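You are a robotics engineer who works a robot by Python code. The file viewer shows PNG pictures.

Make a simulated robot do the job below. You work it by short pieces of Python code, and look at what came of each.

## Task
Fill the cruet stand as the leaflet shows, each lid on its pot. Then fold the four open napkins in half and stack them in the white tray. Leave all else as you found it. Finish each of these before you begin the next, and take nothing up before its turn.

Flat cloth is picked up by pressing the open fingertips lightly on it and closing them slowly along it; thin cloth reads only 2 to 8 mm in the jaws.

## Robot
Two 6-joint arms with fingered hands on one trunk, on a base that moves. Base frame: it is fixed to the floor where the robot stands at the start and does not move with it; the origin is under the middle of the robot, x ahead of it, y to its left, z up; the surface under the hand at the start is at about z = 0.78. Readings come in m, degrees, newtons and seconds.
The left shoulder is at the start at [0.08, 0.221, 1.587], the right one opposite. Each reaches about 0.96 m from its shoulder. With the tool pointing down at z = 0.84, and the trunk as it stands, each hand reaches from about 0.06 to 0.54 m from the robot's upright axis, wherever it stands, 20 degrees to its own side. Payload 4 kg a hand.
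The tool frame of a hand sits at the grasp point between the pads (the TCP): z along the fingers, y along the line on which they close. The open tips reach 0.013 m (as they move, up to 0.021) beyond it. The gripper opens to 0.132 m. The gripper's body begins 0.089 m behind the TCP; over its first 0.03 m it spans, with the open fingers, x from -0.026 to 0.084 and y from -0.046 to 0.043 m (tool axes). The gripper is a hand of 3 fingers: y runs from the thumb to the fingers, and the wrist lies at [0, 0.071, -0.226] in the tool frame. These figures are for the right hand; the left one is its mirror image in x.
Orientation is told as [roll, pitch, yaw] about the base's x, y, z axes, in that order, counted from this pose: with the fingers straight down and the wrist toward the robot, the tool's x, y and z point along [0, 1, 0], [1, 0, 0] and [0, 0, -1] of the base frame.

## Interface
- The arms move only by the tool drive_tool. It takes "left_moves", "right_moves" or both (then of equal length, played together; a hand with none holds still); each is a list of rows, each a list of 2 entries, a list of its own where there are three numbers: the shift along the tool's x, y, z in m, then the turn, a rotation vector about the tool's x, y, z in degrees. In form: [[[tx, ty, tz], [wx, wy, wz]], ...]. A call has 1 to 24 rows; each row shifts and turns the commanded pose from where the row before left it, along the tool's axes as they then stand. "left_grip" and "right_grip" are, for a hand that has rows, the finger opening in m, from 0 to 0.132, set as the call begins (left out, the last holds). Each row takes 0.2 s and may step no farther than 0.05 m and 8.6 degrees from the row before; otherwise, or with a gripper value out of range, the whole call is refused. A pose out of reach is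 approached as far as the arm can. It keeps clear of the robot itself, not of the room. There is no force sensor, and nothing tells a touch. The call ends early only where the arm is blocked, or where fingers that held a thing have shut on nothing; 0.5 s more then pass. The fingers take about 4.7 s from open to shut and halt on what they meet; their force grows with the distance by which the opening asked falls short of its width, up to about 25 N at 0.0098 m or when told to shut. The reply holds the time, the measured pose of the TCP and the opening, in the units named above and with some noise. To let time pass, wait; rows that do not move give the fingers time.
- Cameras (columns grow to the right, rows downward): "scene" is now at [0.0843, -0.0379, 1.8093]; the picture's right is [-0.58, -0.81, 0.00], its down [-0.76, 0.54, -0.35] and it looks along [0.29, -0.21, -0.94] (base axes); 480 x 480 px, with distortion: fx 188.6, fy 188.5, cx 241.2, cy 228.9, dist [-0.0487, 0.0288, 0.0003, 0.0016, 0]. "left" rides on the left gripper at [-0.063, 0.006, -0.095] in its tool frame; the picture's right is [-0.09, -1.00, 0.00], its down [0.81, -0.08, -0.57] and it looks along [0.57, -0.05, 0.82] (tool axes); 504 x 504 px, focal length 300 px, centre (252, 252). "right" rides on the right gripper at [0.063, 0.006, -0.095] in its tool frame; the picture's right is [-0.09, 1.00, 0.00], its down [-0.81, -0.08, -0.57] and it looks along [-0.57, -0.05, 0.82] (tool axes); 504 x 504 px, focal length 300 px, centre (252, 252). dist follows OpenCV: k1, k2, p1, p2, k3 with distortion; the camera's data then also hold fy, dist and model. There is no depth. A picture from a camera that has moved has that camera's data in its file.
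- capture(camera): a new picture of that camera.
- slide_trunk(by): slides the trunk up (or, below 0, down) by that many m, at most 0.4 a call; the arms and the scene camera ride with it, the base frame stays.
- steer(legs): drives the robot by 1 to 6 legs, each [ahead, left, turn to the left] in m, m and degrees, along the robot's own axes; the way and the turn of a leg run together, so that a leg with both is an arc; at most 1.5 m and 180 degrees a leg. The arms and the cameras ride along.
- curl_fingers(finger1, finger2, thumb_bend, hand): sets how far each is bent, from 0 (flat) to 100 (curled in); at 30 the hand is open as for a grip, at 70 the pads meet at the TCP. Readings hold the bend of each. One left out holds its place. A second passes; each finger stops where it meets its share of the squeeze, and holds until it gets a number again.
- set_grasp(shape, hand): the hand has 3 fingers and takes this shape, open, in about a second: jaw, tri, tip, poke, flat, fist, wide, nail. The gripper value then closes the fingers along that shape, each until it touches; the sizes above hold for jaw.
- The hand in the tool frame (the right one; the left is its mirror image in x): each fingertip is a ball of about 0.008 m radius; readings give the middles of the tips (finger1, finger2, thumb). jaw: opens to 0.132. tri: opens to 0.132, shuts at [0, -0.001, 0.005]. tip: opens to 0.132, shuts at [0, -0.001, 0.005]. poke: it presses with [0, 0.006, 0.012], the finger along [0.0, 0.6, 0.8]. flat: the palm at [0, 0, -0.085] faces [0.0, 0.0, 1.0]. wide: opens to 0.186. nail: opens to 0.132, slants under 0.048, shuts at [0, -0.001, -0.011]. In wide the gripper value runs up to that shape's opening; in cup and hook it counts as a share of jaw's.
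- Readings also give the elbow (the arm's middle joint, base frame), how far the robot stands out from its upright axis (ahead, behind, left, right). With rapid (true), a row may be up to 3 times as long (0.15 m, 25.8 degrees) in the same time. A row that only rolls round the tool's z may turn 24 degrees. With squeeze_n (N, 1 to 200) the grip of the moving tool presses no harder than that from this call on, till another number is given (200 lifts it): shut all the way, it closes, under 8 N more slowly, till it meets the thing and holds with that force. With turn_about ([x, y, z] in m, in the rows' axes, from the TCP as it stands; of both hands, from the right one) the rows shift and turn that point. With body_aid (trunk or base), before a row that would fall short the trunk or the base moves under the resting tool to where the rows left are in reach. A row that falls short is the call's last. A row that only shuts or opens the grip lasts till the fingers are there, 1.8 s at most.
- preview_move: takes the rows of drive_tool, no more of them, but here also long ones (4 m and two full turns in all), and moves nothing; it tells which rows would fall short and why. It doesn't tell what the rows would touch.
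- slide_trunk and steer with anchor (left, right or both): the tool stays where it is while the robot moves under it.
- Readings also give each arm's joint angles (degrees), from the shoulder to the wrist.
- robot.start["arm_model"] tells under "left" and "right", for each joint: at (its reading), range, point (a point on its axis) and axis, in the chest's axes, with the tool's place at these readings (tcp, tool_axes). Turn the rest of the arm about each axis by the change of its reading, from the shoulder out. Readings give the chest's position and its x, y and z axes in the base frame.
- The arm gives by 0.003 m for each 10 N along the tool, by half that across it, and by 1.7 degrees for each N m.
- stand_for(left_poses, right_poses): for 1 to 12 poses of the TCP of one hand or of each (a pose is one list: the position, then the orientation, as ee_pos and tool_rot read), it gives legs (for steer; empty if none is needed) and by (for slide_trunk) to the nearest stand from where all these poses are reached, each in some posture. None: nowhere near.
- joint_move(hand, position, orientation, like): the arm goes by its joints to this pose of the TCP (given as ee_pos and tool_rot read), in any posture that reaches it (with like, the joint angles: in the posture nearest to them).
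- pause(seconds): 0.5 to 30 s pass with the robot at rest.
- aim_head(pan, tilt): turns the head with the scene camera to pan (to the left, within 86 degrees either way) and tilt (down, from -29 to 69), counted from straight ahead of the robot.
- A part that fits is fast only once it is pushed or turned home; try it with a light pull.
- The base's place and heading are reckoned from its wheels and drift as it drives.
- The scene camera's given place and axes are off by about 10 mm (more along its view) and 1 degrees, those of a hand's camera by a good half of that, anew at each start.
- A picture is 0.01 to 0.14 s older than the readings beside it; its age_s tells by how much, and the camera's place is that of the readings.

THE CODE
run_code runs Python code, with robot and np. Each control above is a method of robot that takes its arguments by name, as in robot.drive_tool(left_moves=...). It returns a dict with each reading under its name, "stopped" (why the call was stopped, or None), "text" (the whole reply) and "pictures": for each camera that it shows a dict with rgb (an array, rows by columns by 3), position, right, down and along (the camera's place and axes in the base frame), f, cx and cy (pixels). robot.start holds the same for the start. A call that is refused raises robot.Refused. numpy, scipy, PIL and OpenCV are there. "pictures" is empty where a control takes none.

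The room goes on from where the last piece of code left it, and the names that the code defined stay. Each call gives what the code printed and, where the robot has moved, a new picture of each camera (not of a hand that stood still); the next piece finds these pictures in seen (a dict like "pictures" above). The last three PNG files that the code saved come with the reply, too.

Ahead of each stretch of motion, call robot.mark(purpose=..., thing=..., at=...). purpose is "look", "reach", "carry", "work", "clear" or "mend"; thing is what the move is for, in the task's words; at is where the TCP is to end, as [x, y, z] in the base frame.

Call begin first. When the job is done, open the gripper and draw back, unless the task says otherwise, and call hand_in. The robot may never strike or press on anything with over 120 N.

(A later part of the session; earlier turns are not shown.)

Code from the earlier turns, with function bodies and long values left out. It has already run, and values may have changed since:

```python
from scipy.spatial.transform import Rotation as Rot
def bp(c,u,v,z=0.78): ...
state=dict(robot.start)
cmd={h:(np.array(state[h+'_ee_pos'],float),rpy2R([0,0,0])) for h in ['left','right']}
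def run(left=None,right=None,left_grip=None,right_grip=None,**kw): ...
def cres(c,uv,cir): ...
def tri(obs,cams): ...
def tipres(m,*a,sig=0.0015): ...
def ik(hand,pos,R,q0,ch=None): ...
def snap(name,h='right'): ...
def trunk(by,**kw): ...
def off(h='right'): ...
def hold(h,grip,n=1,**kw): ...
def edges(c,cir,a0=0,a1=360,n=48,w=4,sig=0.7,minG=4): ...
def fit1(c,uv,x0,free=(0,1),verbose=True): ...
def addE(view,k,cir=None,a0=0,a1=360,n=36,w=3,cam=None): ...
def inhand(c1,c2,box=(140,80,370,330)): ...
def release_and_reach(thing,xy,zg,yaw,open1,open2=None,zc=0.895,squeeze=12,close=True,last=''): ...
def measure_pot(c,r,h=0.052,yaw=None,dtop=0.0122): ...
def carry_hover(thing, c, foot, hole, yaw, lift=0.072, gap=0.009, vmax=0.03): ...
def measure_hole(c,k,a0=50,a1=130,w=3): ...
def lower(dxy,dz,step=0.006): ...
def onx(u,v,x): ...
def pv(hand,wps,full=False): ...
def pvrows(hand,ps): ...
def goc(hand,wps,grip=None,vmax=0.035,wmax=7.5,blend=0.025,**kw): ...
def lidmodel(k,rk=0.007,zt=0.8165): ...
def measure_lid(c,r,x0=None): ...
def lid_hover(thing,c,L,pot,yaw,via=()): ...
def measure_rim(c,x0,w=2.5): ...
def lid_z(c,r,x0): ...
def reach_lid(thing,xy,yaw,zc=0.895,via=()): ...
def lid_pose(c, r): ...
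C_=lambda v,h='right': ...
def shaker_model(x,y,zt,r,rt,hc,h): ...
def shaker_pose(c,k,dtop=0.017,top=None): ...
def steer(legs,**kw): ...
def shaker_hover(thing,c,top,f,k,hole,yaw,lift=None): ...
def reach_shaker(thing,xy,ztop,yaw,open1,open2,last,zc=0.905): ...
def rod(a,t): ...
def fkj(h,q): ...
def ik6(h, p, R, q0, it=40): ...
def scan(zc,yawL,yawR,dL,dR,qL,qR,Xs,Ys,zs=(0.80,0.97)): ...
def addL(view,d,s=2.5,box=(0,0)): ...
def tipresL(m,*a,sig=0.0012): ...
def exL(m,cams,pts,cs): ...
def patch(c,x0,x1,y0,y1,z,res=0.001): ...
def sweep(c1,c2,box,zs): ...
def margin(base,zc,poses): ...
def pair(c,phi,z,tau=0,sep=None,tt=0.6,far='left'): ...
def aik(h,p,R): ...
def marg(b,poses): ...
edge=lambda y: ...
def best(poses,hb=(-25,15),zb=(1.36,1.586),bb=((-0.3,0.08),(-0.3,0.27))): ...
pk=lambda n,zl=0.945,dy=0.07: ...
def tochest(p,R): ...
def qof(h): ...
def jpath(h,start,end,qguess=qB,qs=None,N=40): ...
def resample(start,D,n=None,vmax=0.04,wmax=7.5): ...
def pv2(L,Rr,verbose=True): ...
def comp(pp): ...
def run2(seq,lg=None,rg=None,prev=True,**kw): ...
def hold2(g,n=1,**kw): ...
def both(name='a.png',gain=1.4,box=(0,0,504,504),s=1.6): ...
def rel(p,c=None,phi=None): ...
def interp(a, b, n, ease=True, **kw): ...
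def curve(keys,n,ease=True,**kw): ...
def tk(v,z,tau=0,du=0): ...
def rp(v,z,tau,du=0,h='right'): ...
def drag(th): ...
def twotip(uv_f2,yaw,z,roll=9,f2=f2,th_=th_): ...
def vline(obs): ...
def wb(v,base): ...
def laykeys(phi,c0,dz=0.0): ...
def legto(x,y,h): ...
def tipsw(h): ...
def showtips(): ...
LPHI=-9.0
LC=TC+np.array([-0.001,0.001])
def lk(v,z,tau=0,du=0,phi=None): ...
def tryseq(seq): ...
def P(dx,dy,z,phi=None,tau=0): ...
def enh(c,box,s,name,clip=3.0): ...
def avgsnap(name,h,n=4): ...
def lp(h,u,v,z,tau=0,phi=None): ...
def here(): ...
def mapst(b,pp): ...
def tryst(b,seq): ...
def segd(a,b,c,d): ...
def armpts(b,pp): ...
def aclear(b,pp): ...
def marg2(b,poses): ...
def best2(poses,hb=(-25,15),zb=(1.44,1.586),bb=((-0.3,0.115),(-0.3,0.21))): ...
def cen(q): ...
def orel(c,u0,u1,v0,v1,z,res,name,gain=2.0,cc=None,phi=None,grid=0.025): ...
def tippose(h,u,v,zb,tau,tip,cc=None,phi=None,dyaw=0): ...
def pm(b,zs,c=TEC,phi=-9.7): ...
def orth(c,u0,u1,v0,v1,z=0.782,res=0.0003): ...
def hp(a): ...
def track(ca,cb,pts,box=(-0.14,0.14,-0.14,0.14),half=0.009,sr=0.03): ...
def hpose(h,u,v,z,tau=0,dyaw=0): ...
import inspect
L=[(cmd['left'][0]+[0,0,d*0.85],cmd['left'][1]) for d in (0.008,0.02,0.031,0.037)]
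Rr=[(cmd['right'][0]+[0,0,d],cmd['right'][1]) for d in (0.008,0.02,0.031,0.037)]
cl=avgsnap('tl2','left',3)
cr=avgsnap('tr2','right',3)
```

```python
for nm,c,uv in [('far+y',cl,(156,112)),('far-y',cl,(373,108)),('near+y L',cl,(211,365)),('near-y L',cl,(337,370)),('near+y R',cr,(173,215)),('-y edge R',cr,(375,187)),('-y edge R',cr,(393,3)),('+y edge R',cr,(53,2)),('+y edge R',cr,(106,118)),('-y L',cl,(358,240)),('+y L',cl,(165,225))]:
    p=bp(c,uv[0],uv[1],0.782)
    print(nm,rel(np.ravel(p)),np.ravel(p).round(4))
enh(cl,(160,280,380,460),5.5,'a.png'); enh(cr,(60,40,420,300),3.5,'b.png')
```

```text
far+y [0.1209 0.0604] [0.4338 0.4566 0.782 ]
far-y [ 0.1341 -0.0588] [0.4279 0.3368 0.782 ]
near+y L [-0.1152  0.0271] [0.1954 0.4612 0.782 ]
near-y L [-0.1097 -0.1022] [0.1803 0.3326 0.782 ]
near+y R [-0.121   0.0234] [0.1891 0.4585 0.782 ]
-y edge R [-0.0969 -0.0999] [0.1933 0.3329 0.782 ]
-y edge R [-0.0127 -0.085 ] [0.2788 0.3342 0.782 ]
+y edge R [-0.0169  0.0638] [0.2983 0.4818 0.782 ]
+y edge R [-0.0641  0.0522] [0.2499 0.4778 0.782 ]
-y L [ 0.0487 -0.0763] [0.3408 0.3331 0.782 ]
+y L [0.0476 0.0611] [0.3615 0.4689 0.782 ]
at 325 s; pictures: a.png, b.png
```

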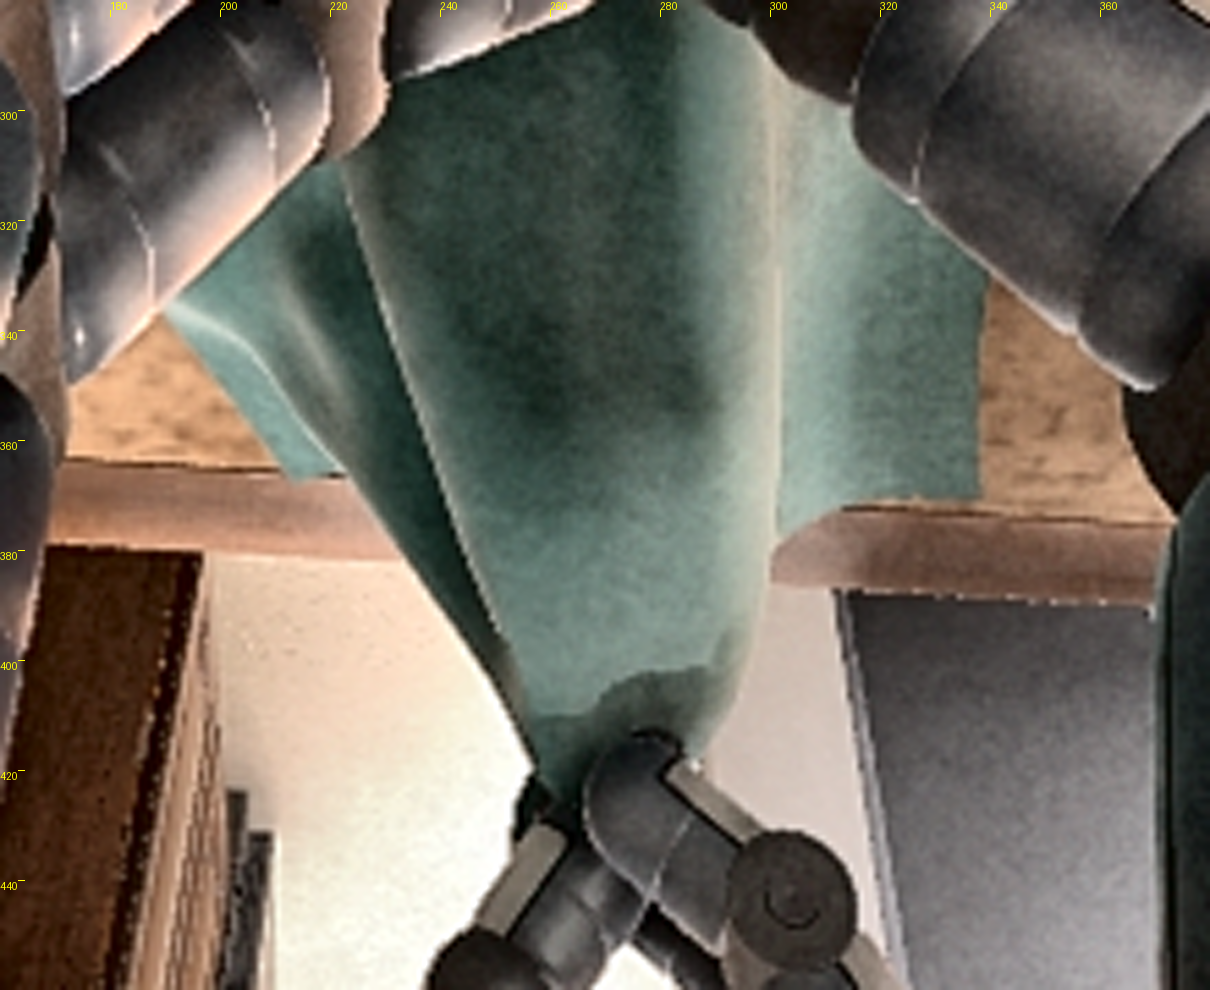

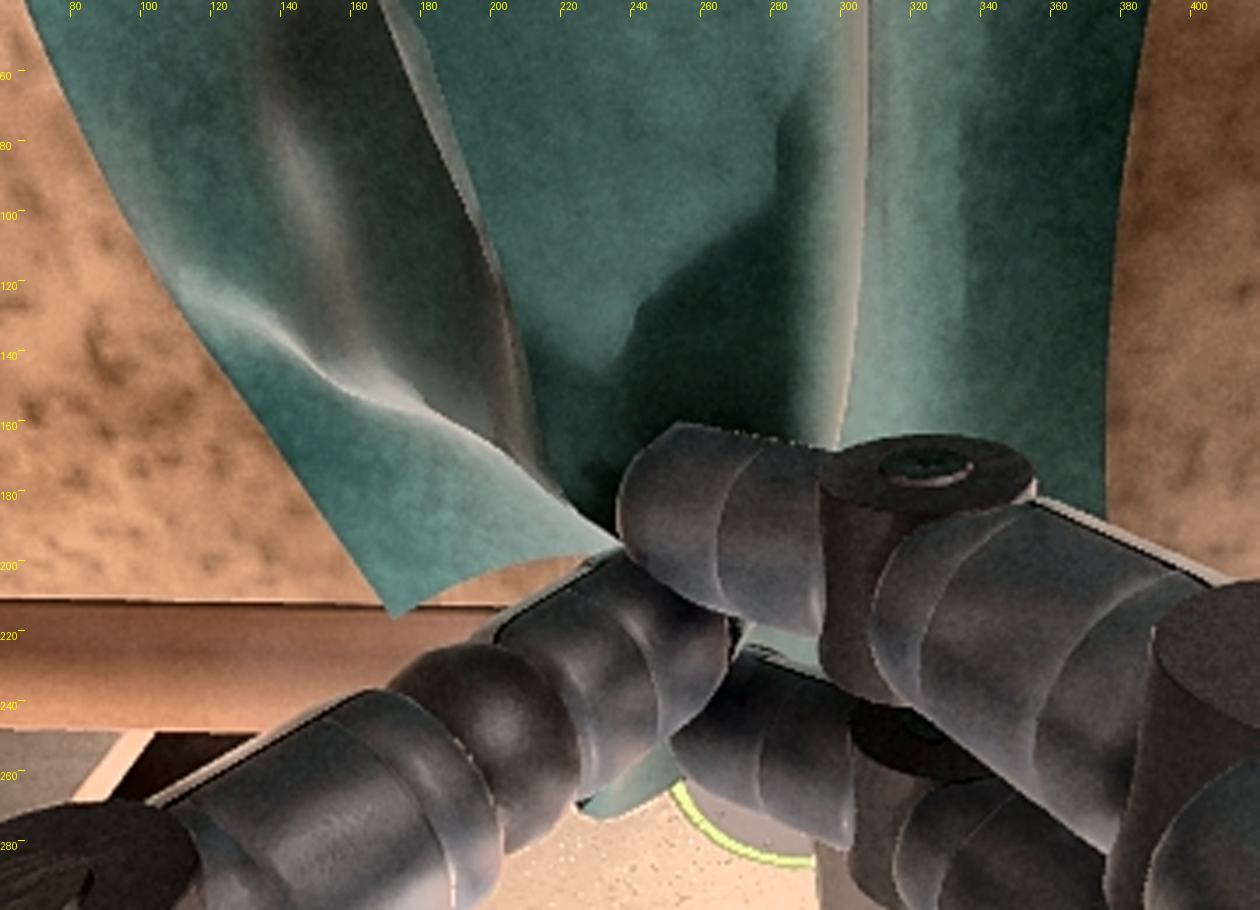

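```python
OFFS={h:off(h) for h in cmd}; print(OFFS)
pl=np.array(state['left_ee_pos']); pr=np.array(state['right_ee_pos']); m=(pl+pr)/2; d=pl-pr
print(m,np.linalg.norm(d[:2])/2,np.degrees(np.arctan2(d[1],d[0])))
SEP=0.0875
b=here(); tb=[-0.05,-0.016,-18.8,b[3]]
def tobase(k,bfrom,bto):
    # pose k given in the world when robot at bfrom -> same robot-relative pose when robot at bto
    a=np.radians(bto[2]-bfrom[2]); Rm=np.array([[np.cos(a),-np.sin(a)],[np.sin(a),np.cos(a)]])
    c=np.array(bto[:2])+Rm@(np.array(k[:2])-bfrom[:2]); return (c[0],c[1],k[2]+bto[2]-bfrom[2],k[3],k[4])
for z in (0.955,0.965,0.975):
    k=tobase(lk(-0.09,z),tb,b); print(np.round(k,3),aclear(b,pair(k[:2],k[2],k[3],k[4])))
for y,phi,z in [(0.402,1,0.90),(0.402,1,0.92),(0.39,2,0.94),(0.36,3,0.955),(0.32,5,0.965),(0.26,8,0.965),(0.2,11,0.965)]:
    print(y,phi,z,round(aclear(b,pair((0.305,y),phi,z,0)),3))
```

```text
{'left': array([-0.0028, -0.0035,  0.005 ]), 'right': array([-0.    , -0.0047, -0.0019])}
[0.3109 0.402  0.8657] 0.08736287827218148 0.9838033526376215
[ 0.287  0.155 13.2    0.955  0.   ] 0.20382866327749183
[ 0.287  0.155 13.2    0.965  0.   ] 0.20312002617333905
[ 0.287  0.155 13.2    0.975  0.   ] 0.20243267307105942
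0.402 1 0.9 0.135
0.402 1 0.92 0.131
0.39 2 0.94 0.132
0.36 3 0.955 0.14
0.32 5 0.965 0.154
0.26 8 0.965 0.176
0.2 11 0.965 0.193
at 325 s; pictures: none, as the robot has not moved
```

```python
keys=[(0.311,0.402,1,0.8657,0),(0.311,0.402,1,0.92,0),(0.309,0.39,1.8,0.953,0),(0.305,0.35,3.5,0.965,0),(0.287,0.155,13.2,0.965,0)]
seq=curve(keys,16)
# blend the hands' own yaw into the pinch line over the first rows
p0=pair(keys[0][:2],keys[0][2],keys[0][3],0)
dR={h:Rot.from_matrix(cmd[h][1]@p0[h][1].T).as_rotvec() for h in cmd}
print({h:np.degrees(dR[h]).round(1) for h in dR})
for i,s in enumerate(seq):
    w=max(0,1-(i+1)/7)
    for h in s: s[h]=(s[h][0],Rot.from_rotvec(dR[h]*w).as_matrix()@s[h][1])
print(tryseq(seq), [round(aclear(b,s),3) for s in seq[::2]])
robot.mark(purpose='carry',thing='teal napkin, folded, to the white tray',at=[0.287,0.155,0.965])
r=run2(seq)
cl=avgsnap('tl3','left',3); cr=avgsnap('tr3','right',3); both('a.png',1.5)
```

```text
{'left': array([  0. ,   0. , -10.1]), 'right': array([ 1.5, -0. , -3.1])}
every row is in reach [np.float64(0.148), np.float64(0.134), np.float64(0.133), np.float64(0.147), np.float64(0.164), np.float64(0.178), np.float64(0.191), np.float64(0.202)]
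left t 329.0 pos [0.3712 0.1736 0.9649] rot [-0.2, -0.6, 102.9] w 0.0004 dev mm [-3.8 -4.9  4.9] deg [ 0.  -0.2 -0.3] q [-33.3, 13.5, 0.0, 84.7, 29.2, -71.2, 130.1]
right t 329.0 pos [0.201  0.1346 0.9657] rot [0.0, -0.3, -76.7] w 0.0 dev mm [-0.9 -5.1 -1.2] deg [0.3 0.1 0.1] q [-4.5, -21.0, 0.0, 120.6, 40.3, -100.8, 91.9]
at 329 s; pictures: scene, right, left, a.png
```

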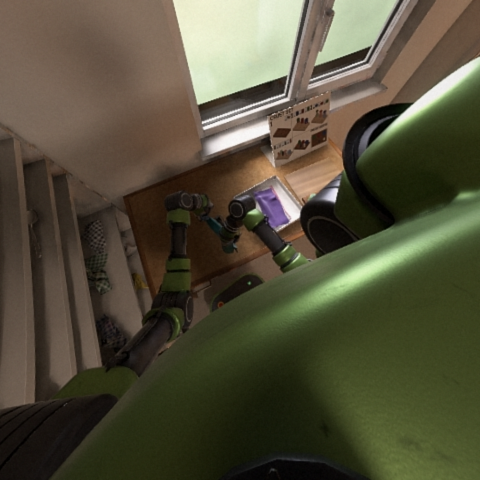

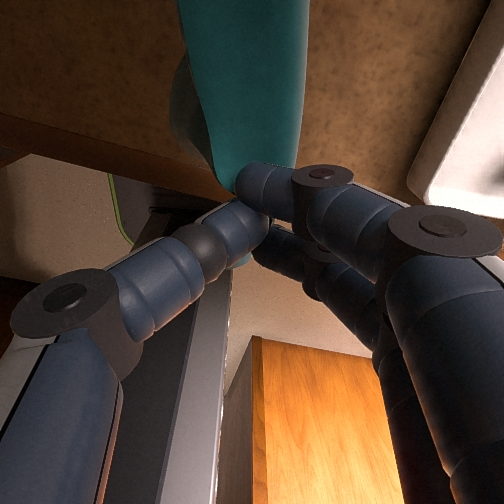

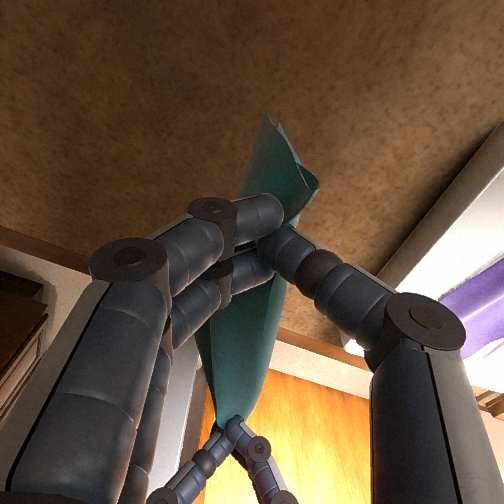

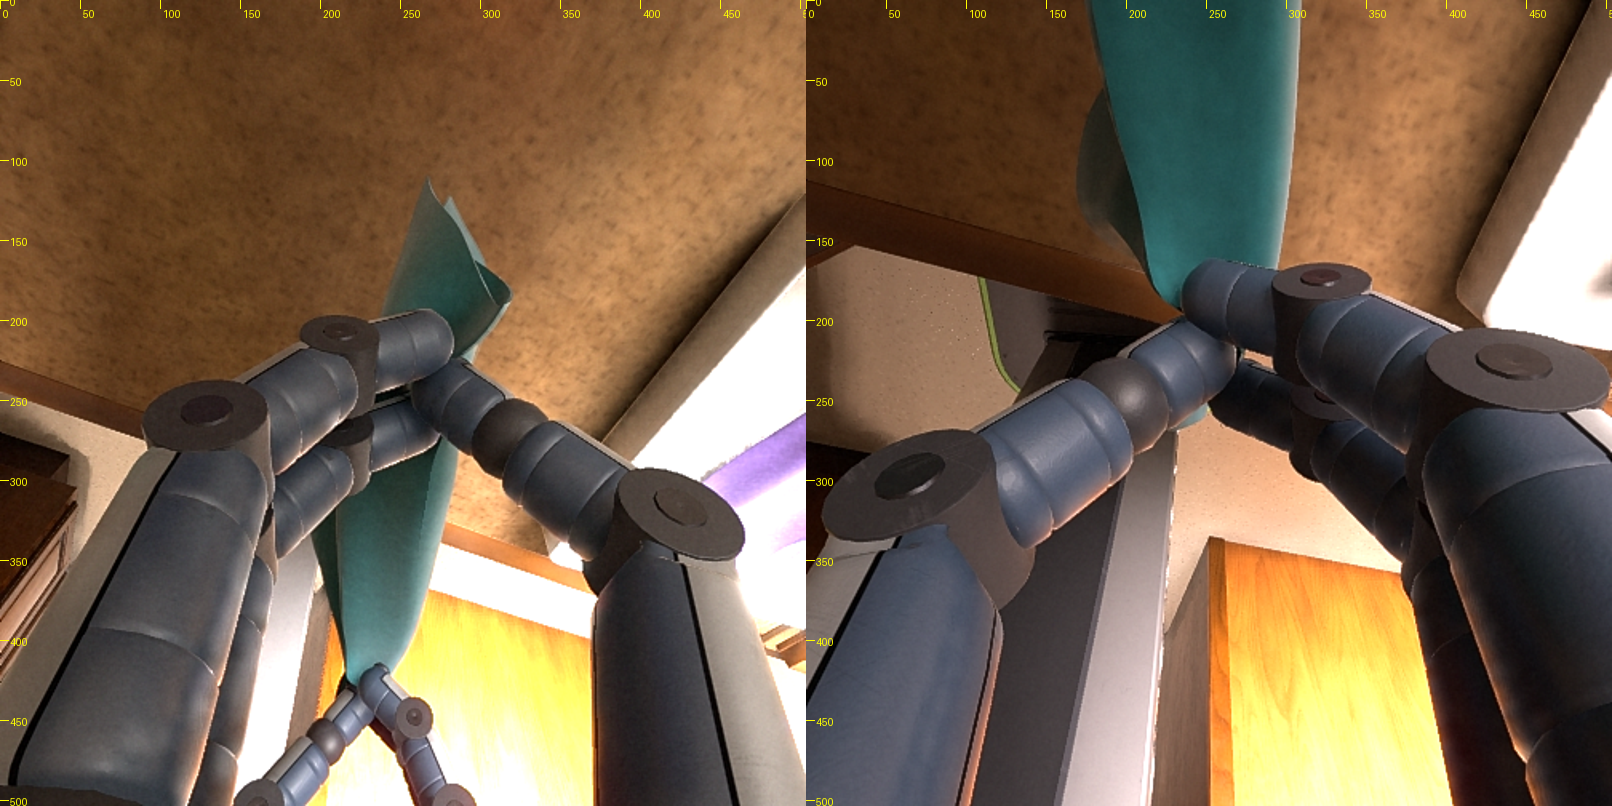

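```python
robot.mark(purpose='carry',thing='teal napkin, folded, to the white tray',at=[0.287,-0.258,0.965])
r=steer([legto(-0.05,-0.016,-18.8)])
cl=avgsnap('tl4','left',3); cr=avgsnap('tr4','right',3); both('a.png',1.0)
pl=np.array(state['left_ee_pos']); pr=np.array(state['right_ee_pos']); m=(pl+pr)/2; d=pl-pr
print(m,rel(m,LC,LPHI),np.linalg.norm(d[:2])/2,np.degrees(np.arctan2(d[1],d[0])))
```

```text
left t 332.0 pos [ 0.3769 -0.2635  0.9649] rot [-0.2, -0.6, 81.5] w 0.0 dev mm [-5.3 -3.2  4.9] deg [0. 0. 0.] q [-33.3, 13.6, 0.0, 84.7, 29.2, -71.2, 130.1]
right t 332.0 pos [ 0.2045 -0.2377  0.9655] rot [0.0, -0.2, -98.2] w 0.0 dev mm [-2.7 -4.4 -1.2] deg [0. 0. 0.] q [-4.5, -20.9, 0.0, 120.6, 40.3, -100.9, 91.9]
[-0.0518, -0.0118, -17.9] [-0.0503, -0.0146, 1.5362] None
[ 0.2907 -0.2506  0.9652] [ 0.0026 -0.0822] 0.08715991050936206 -8.511262877560235
at 332 s; pictures: scene, right, left, a.png
```

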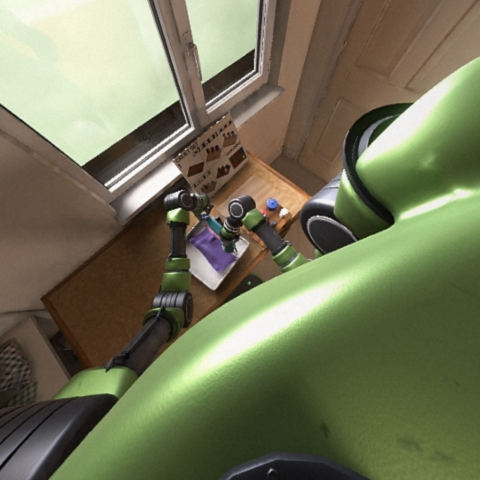

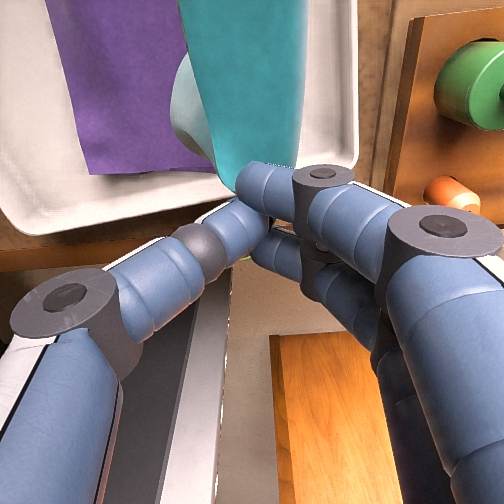

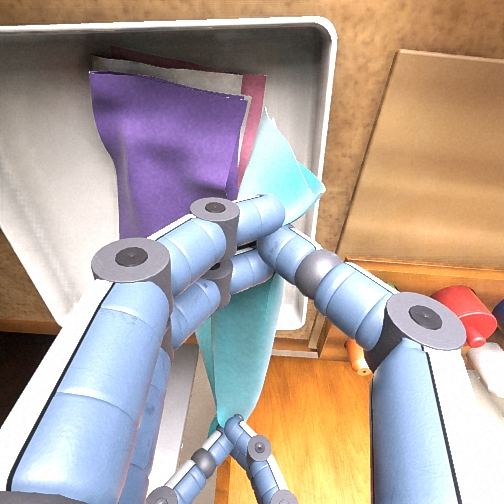

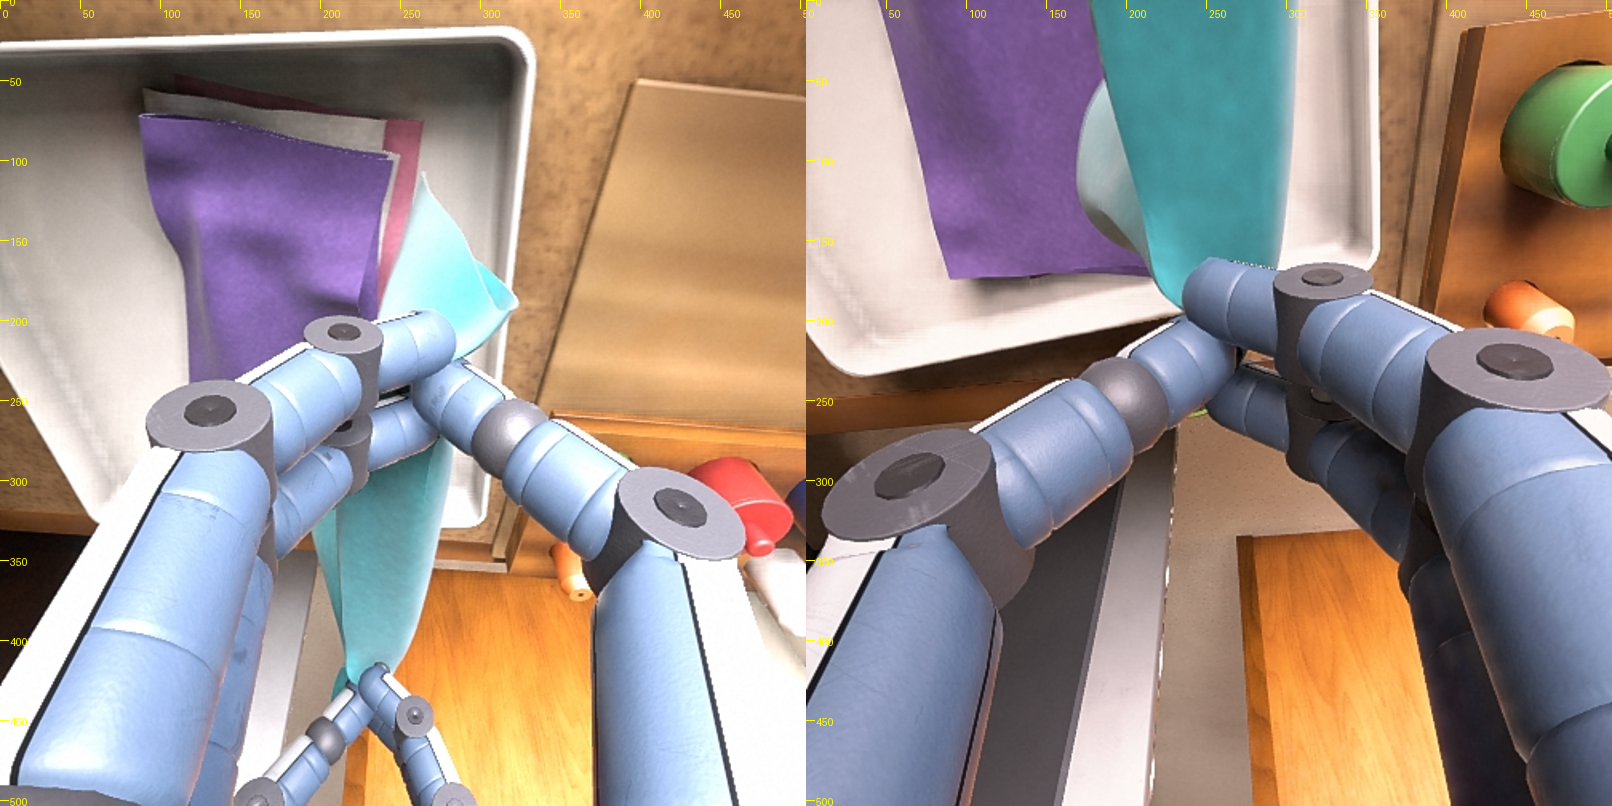

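```python
OFFS={h:off(h) for h in cmd}; print(OFFS)
for nm,c,uv,z in [('pink far-right',cl,(264,75),0.786),('purple far crease',cl,(87,72),0.795),('purple far edge',cl,(245,96),0.791),('purple near crease',cr,(89,174),0.795),('purple near edge',cr,(213,171),0.792),('purple crease mid',cl,(118,175),0.795),('tray far right rim',cl,(329,22),0.82),('tray near right rim',cr,(356,163),0.82),('tray near left rim',cr,(22,232),0.82),('white far crease',cl,(90,56),0.79)]:
    p=np.ravel(bp(c,uv[0],uv[1],z)); print(nm,p.round(4),rel(p,LC,LPHI))
# hanging corners: triangulate far corners between the two last left pictures is impossible (same relative pose); show zoom instead
enh(cl,(200,80,360,260),6,'a.png'); enh(cr,(140,0,340,280),3.5,'b.png')
```

```text
{'left': array([-0.0053, -0.0032,  0.0049]), 'right': array([-0.0027, -0.0044, -0.0012])}
pink far-right [ 0.4179 -0.2707  0.786 ] [ 0.1314 -0.0821]
purple far crease [ 0.4278 -0.1345  0.795 ] [0.1199 0.0539]
purple far edge [ 0.4044 -0.2548  0.791 ] [ 0.1156 -0.0685]
purple near crease [ 0.1926 -0.0847  0.795 ] [-0.1202  0.0663]
purple near edge [ 0.1692 -0.1917  0.792 ] [-0.1267 -0.043 ]
purple crease mid [ 0.3455 -0.1326  0.795 ] [0.0382 0.0429]
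tray far right rim [ 0.448  -0.3124  0.82  ] [ 0.1676 -0.1186]
tray near right rim [ 0.1586 -0.3087  0.82  ] [-0.1188 -0.1602]
tray near left rim [ 0.1636 -0.0132  0.82  ] [-0.1601  0.1324]
white far crease [ 0.4377 -0.1383  0.79  ] [0.1303 0.0517]
at 332 s; pictures: a.png, b.png
```

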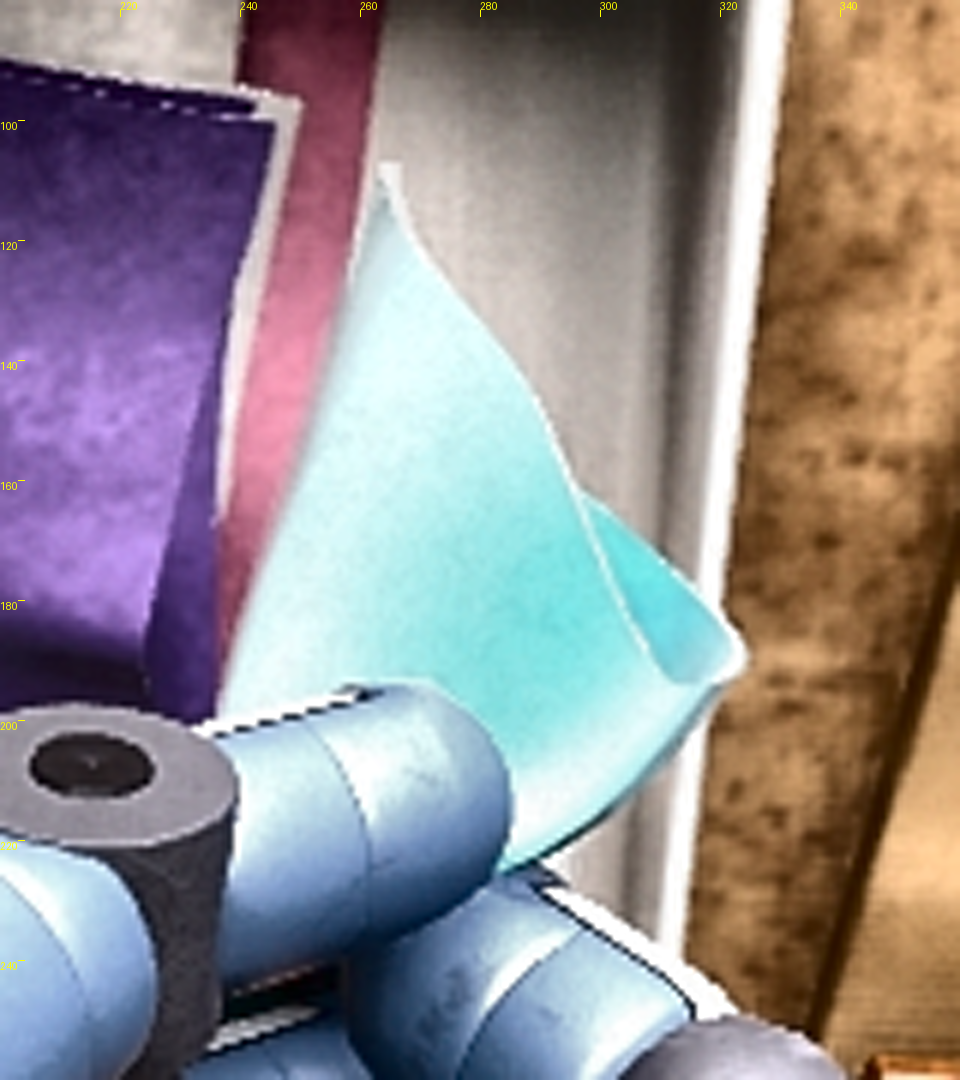

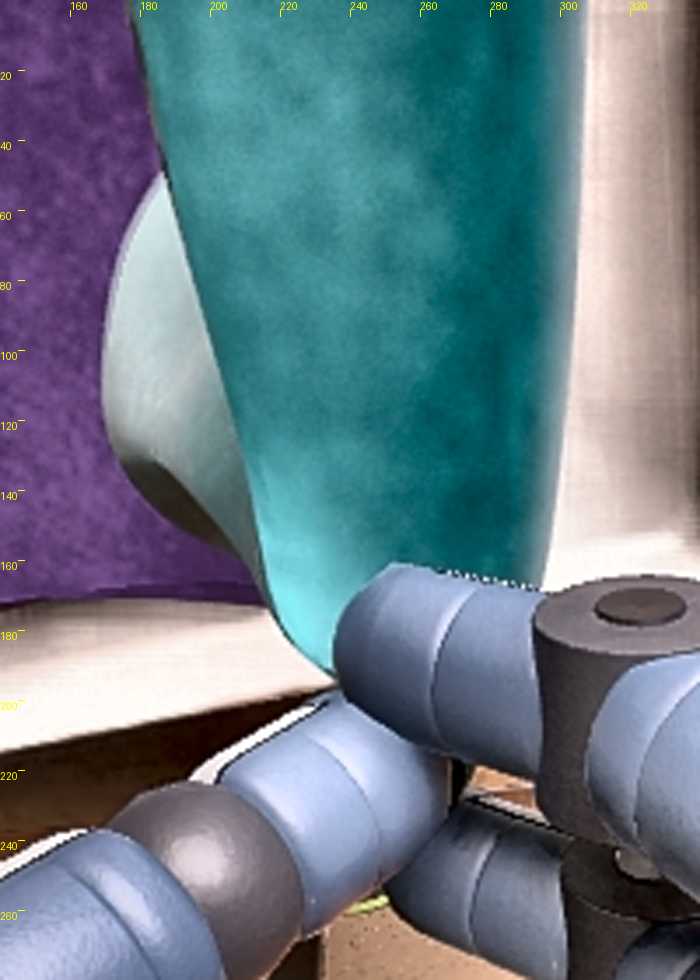

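```python
PH=-10.5; DU=0.003
def tk(v,z,tau=-21): return lk(v,z,tau,DU,PH)
k0=(m[0],m[1],-8.5,0.9652,0)
seq=curve([k0,tk(-0.088,0.942,-13),tk(-0.086,0.926,-21)],6)+curve([tk(-0.086,0.926),tk(-0.068,0.917),tk(-0.046,0.908)],6)
print(tryseq(seq), round(aclear(here(),seq[-1]),3))
rest=curve([tk(-0.046,0.908),tk(-0.021,0.892),tk(0.004,0.866),tk(0.024,0.841),tk(0.04,0.823,-22),tk(0.062,0.823,-22)],10)
print(tryseq(seq+rest))
robot.mark(purpose='carry',thing='teal napkin onto the stack in the white tray',at=[*tk(-0.046,0.908)[:2],0.908])
r=run2(seq)
cl=avgsnap('tl5','left',3); cr=avgsnap('tr5','right',3); both('a.png',1.0)
```

```text
every row is in reach 0.191
every row is in reach
left t 336.0 pos [ 0.3816 -0.229   0.9084] rot [-0.1, 20.6, 79.5] w 0.0 dev mm [-5.3 -1.5  5.3] deg [-0.2 -0.1  0. ] q [-21.4, 4.9, 0.0, 79.6, 59.5, -61.9, 99.9]
right t 336.0 pos [ 0.2098 -0.1972  0.9079] rot [0.2, -21.7, -100.4] w 0.0 dev mm [-2.4 -2.8 -1.3] deg [-0.1 -0.2  0.2] q [-32.8, -17.9, 0.0, 110.3, 16.5, -84.5, 114.3]
at 336 s; pictures: scene, right, left, a.png
```

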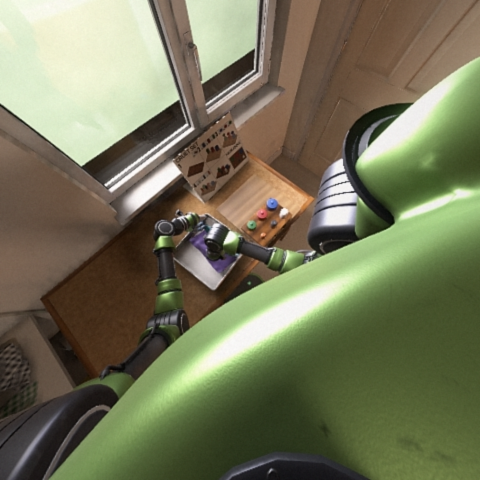

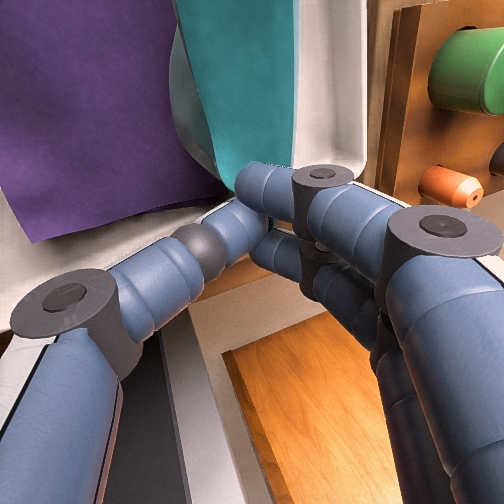

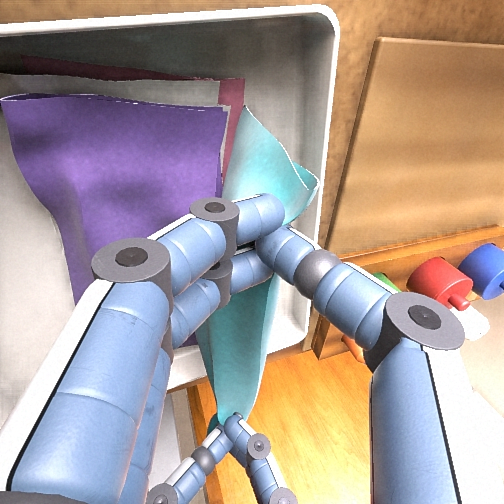

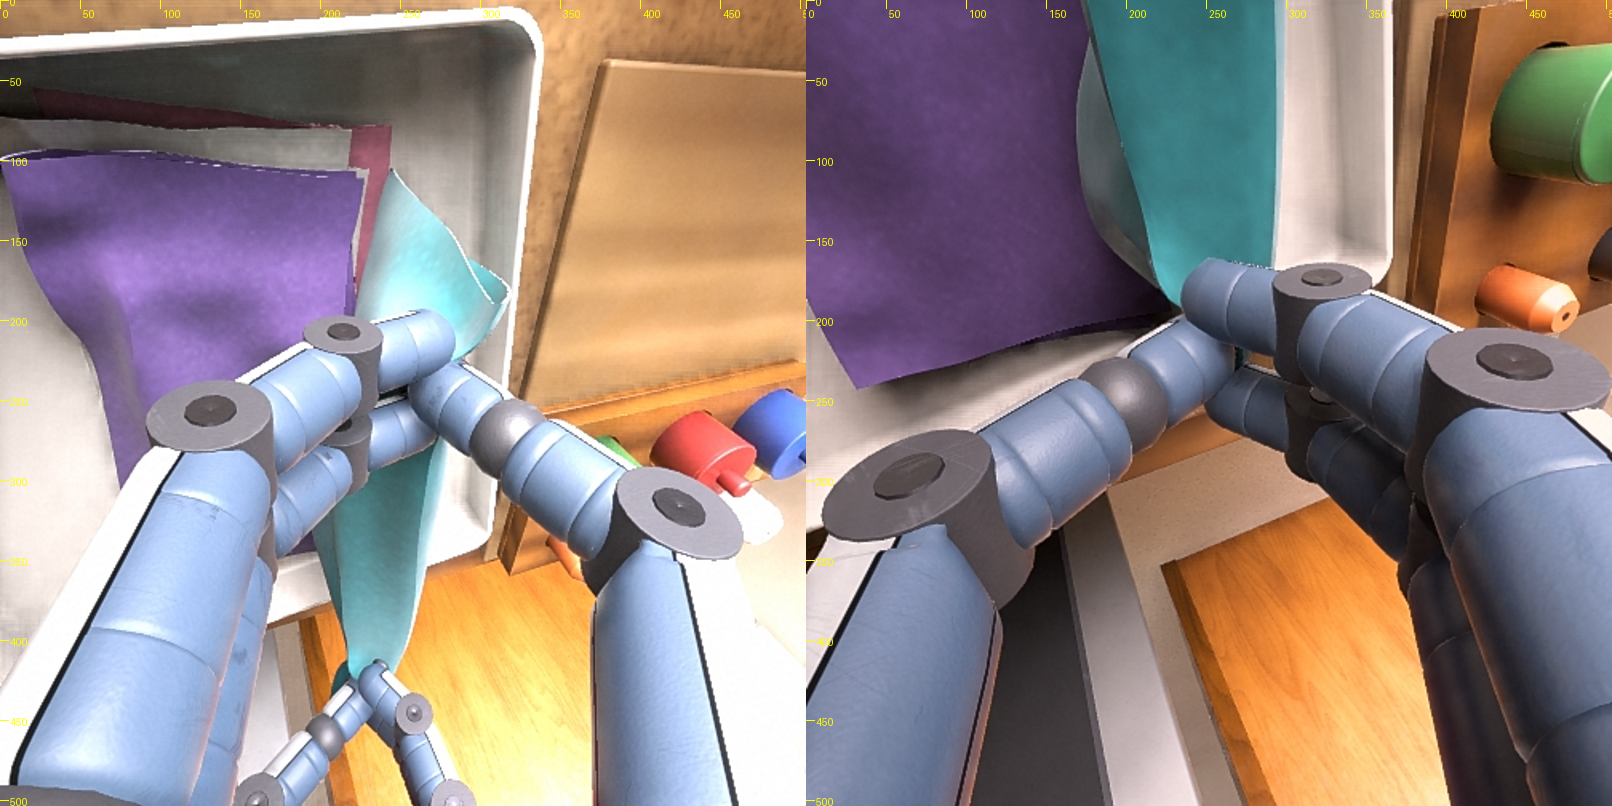

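```python
enh(cr,(120,0,340,260),4,'a.png'); enh(cl,(170,70,340,400),3,'b.png')
for nm,c,uv,z in [('purple near crease',cr,(32,243),0.795),('purple near edge',cr,(225,195),0.792),('flute',cr,(171,100),0.80),('flute',cr,(178,30),0.80),('teal far corner',cl,(244,105),0.787)]:
    p=np.ravel(bp(c,uv[0],uv[1],z)); print(nm,p.round(4),rel(p,LC,LPHI))
```

```text
purple near crease [ 0.1907 -0.0872  0.795 ] [-0.1217  0.0636]
purple near edge [ 0.1679 -0.2102  0.792 ] [-0.125  -0.0615]
flute [ 0.2376 -0.198   0.8   ] [-0.0581 -0.0385]
flute [ 0.2659 -0.2143  0.8   ] [-0.0276 -0.0503]
teal far corner [ 0.4022 -0.2693  0.787 ] [ 0.1157 -0.0832]
at 336 s; pictures: a.png, b.png
```

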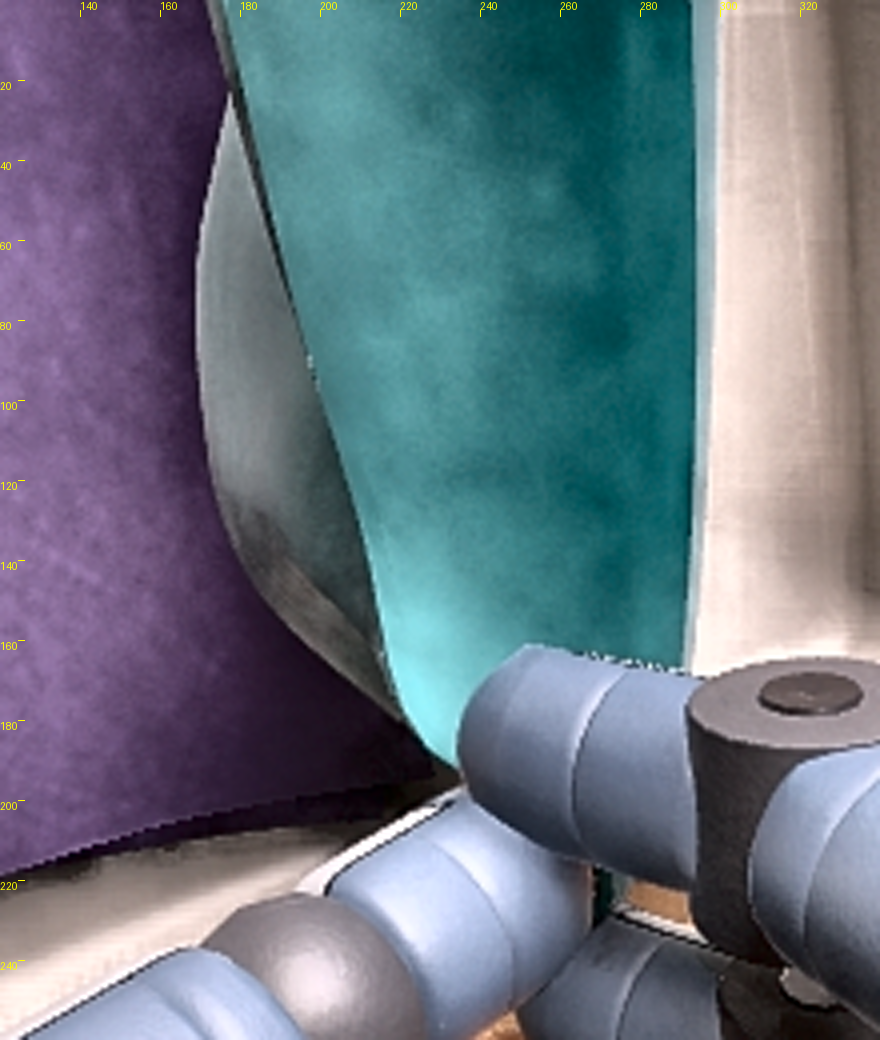

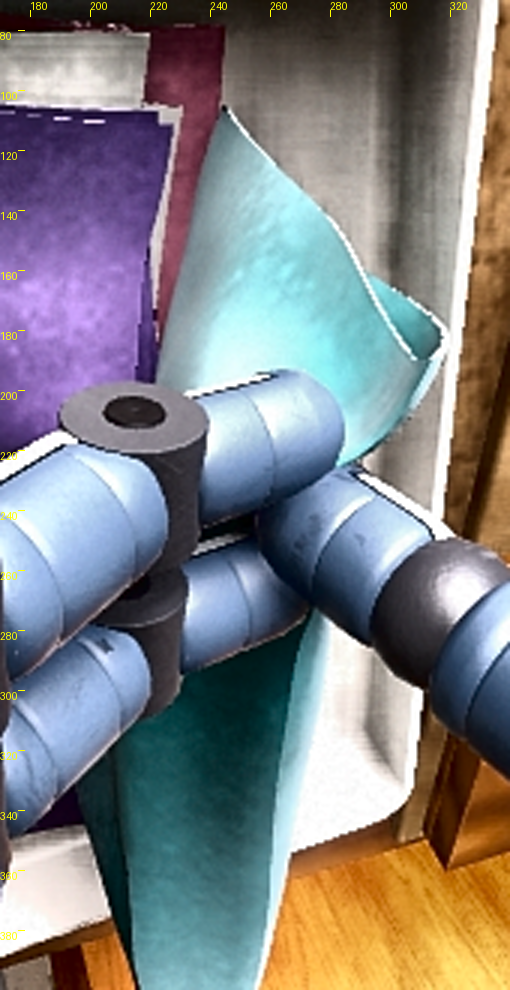

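```python
OFFS={h:off(h) for h in cmd}
seq=curve([tk(-0.046,0.908),tk(-0.032,0.902),tk(-0.018,0.892)],4)
robot.mark(purpose='carry',thing='teal napkin onto the stack in the white tray',at=[*tk(-0.018,0.892)[:2],0.892])
r=run2(seq)
cl=avgsnap('tl6','left',3); cr=avgsnap('tr6','right',3); both('a.png',1.0); enh(cr,(120,0,360,260),4,'b.png')
```

```text
left t 337.5 pos [ 0.3866 -0.2031  0.892 ] rot [-0.1, 20.6, 79.5] w 0.0 dev mm [-5.4 -1.4  5.3] deg [-0.2 -0.1  0. ] q [-18.0, 3.6, 0.0, 78.3, 61.1, -63.6, 95.6]
right t 337.5 pos [ 0.214  -0.1715  0.8922] rot [0.2, -21.7, -100.4] w 0.0 dev mm [-3.  -3.  -1.1] deg [-0.1 -0.2  0.2] q [-37.7, -15.9, 0.0, 106.1, 15.9, -81.0, 118.5]
at 338 s; pictures: scene, right, left, a.png, b.png
```

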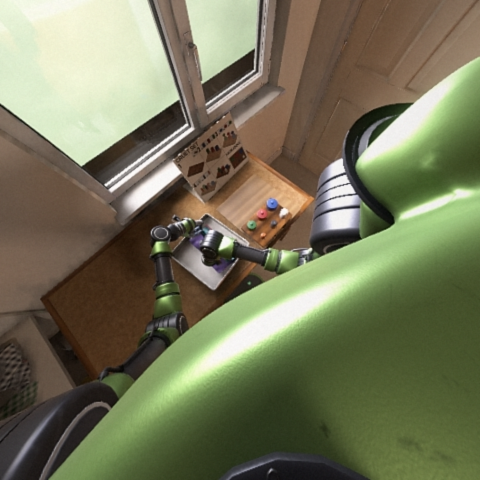

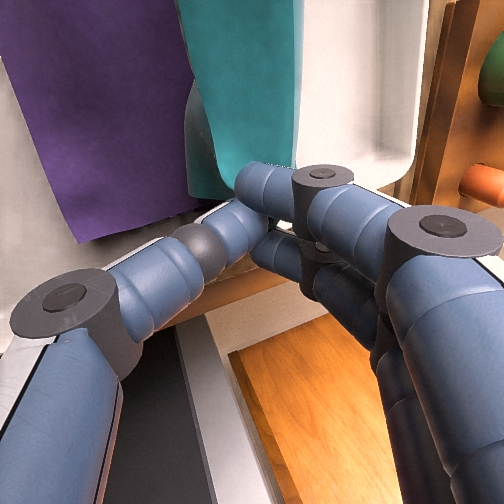

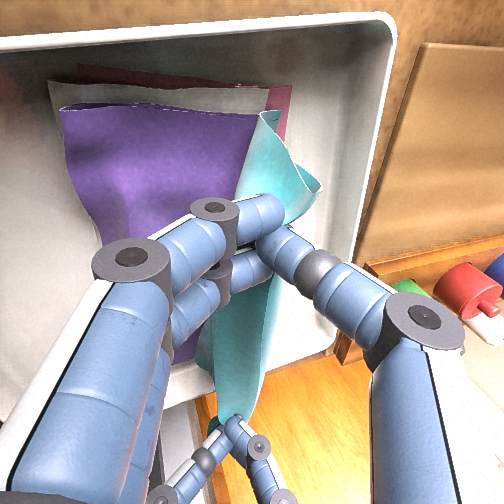

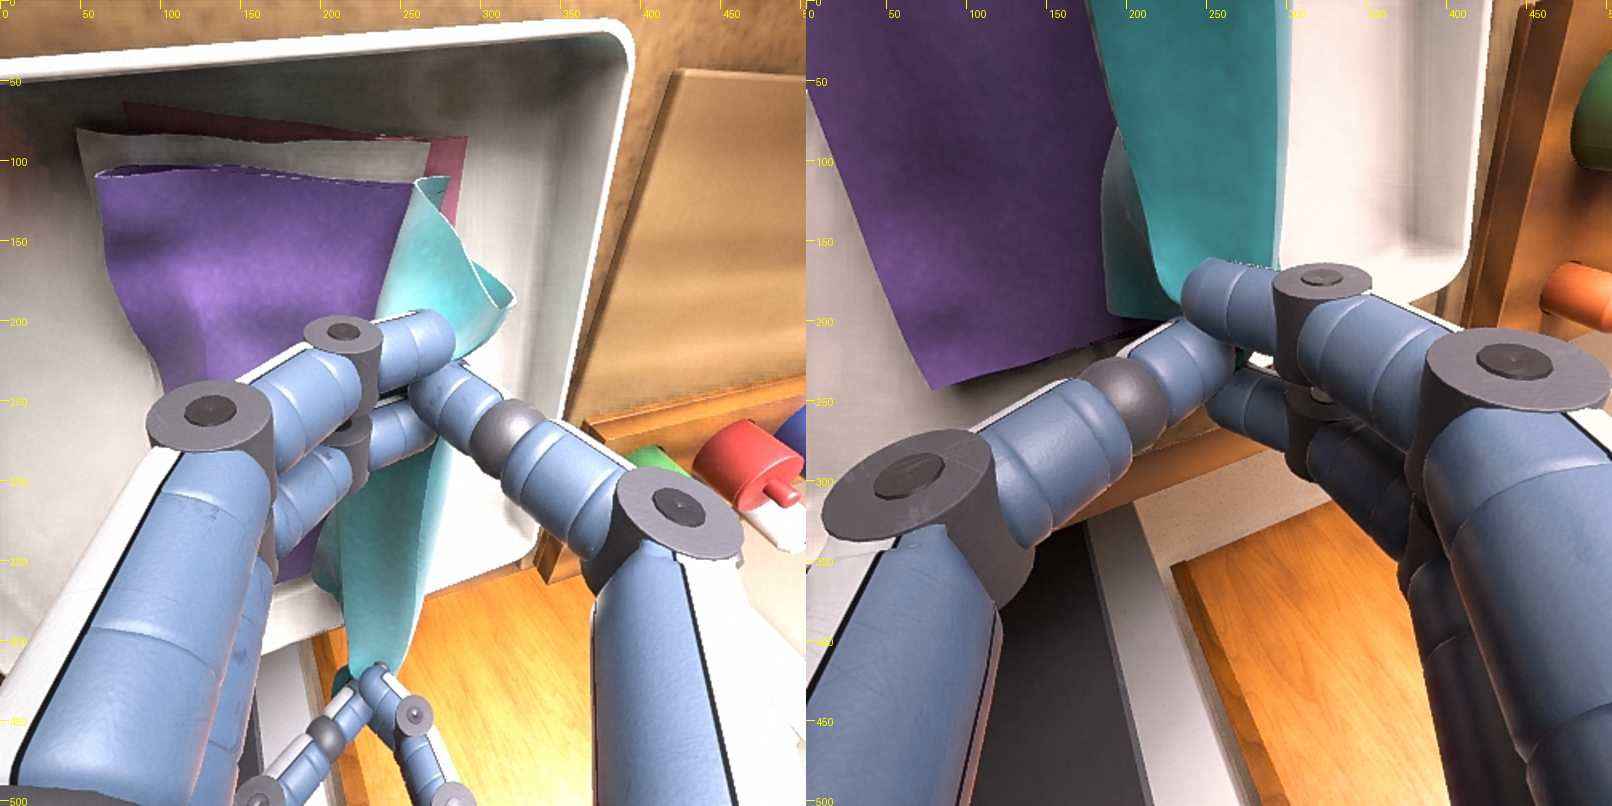

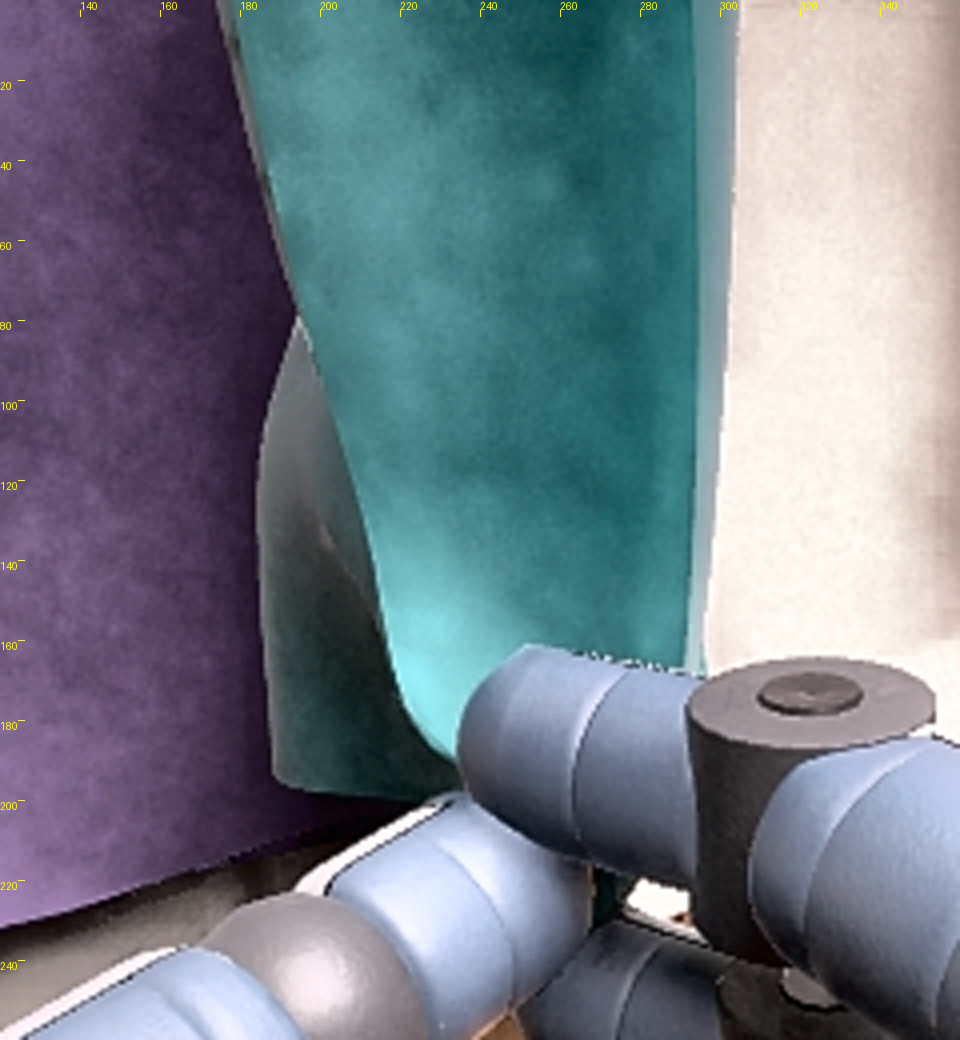

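```python
enh(cl,(170,290,290,440),7,'a.png',clip=2.0); enh(cr,(160,60,270,220),7,'b.png',clip=4.0)
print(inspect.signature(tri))
for z in (0.79,0.80,0.81,0.82,0.83):
    print(z,rel(np.ravel(bp(cr,188,194,z)),LC,LPHI),rel(np.ravel(bp(cl,196,363,z)),LC,LPHI),rel(np.ravel(bp(cr,184,125,z)),LC,LPHI),rel(np.ravel(bp(cl,200,335,z)),LC,LPHI))
print(rel(state['right_ee_pos'],LC,LPHI),rel(cr['position'],LC,LPHI),cr['position'],rel(cl['position'],LC,LPHI))
```

```text
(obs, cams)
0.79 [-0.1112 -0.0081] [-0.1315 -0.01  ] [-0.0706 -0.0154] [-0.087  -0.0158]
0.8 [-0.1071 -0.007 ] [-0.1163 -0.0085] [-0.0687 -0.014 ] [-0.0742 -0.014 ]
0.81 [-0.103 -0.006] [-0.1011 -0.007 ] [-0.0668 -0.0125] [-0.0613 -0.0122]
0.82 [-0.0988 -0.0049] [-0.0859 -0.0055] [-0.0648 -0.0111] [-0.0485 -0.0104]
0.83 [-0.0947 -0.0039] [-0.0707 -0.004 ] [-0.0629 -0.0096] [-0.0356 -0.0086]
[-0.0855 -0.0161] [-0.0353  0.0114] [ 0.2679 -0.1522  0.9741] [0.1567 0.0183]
at 338 s; pictures: a.png, b.png
```

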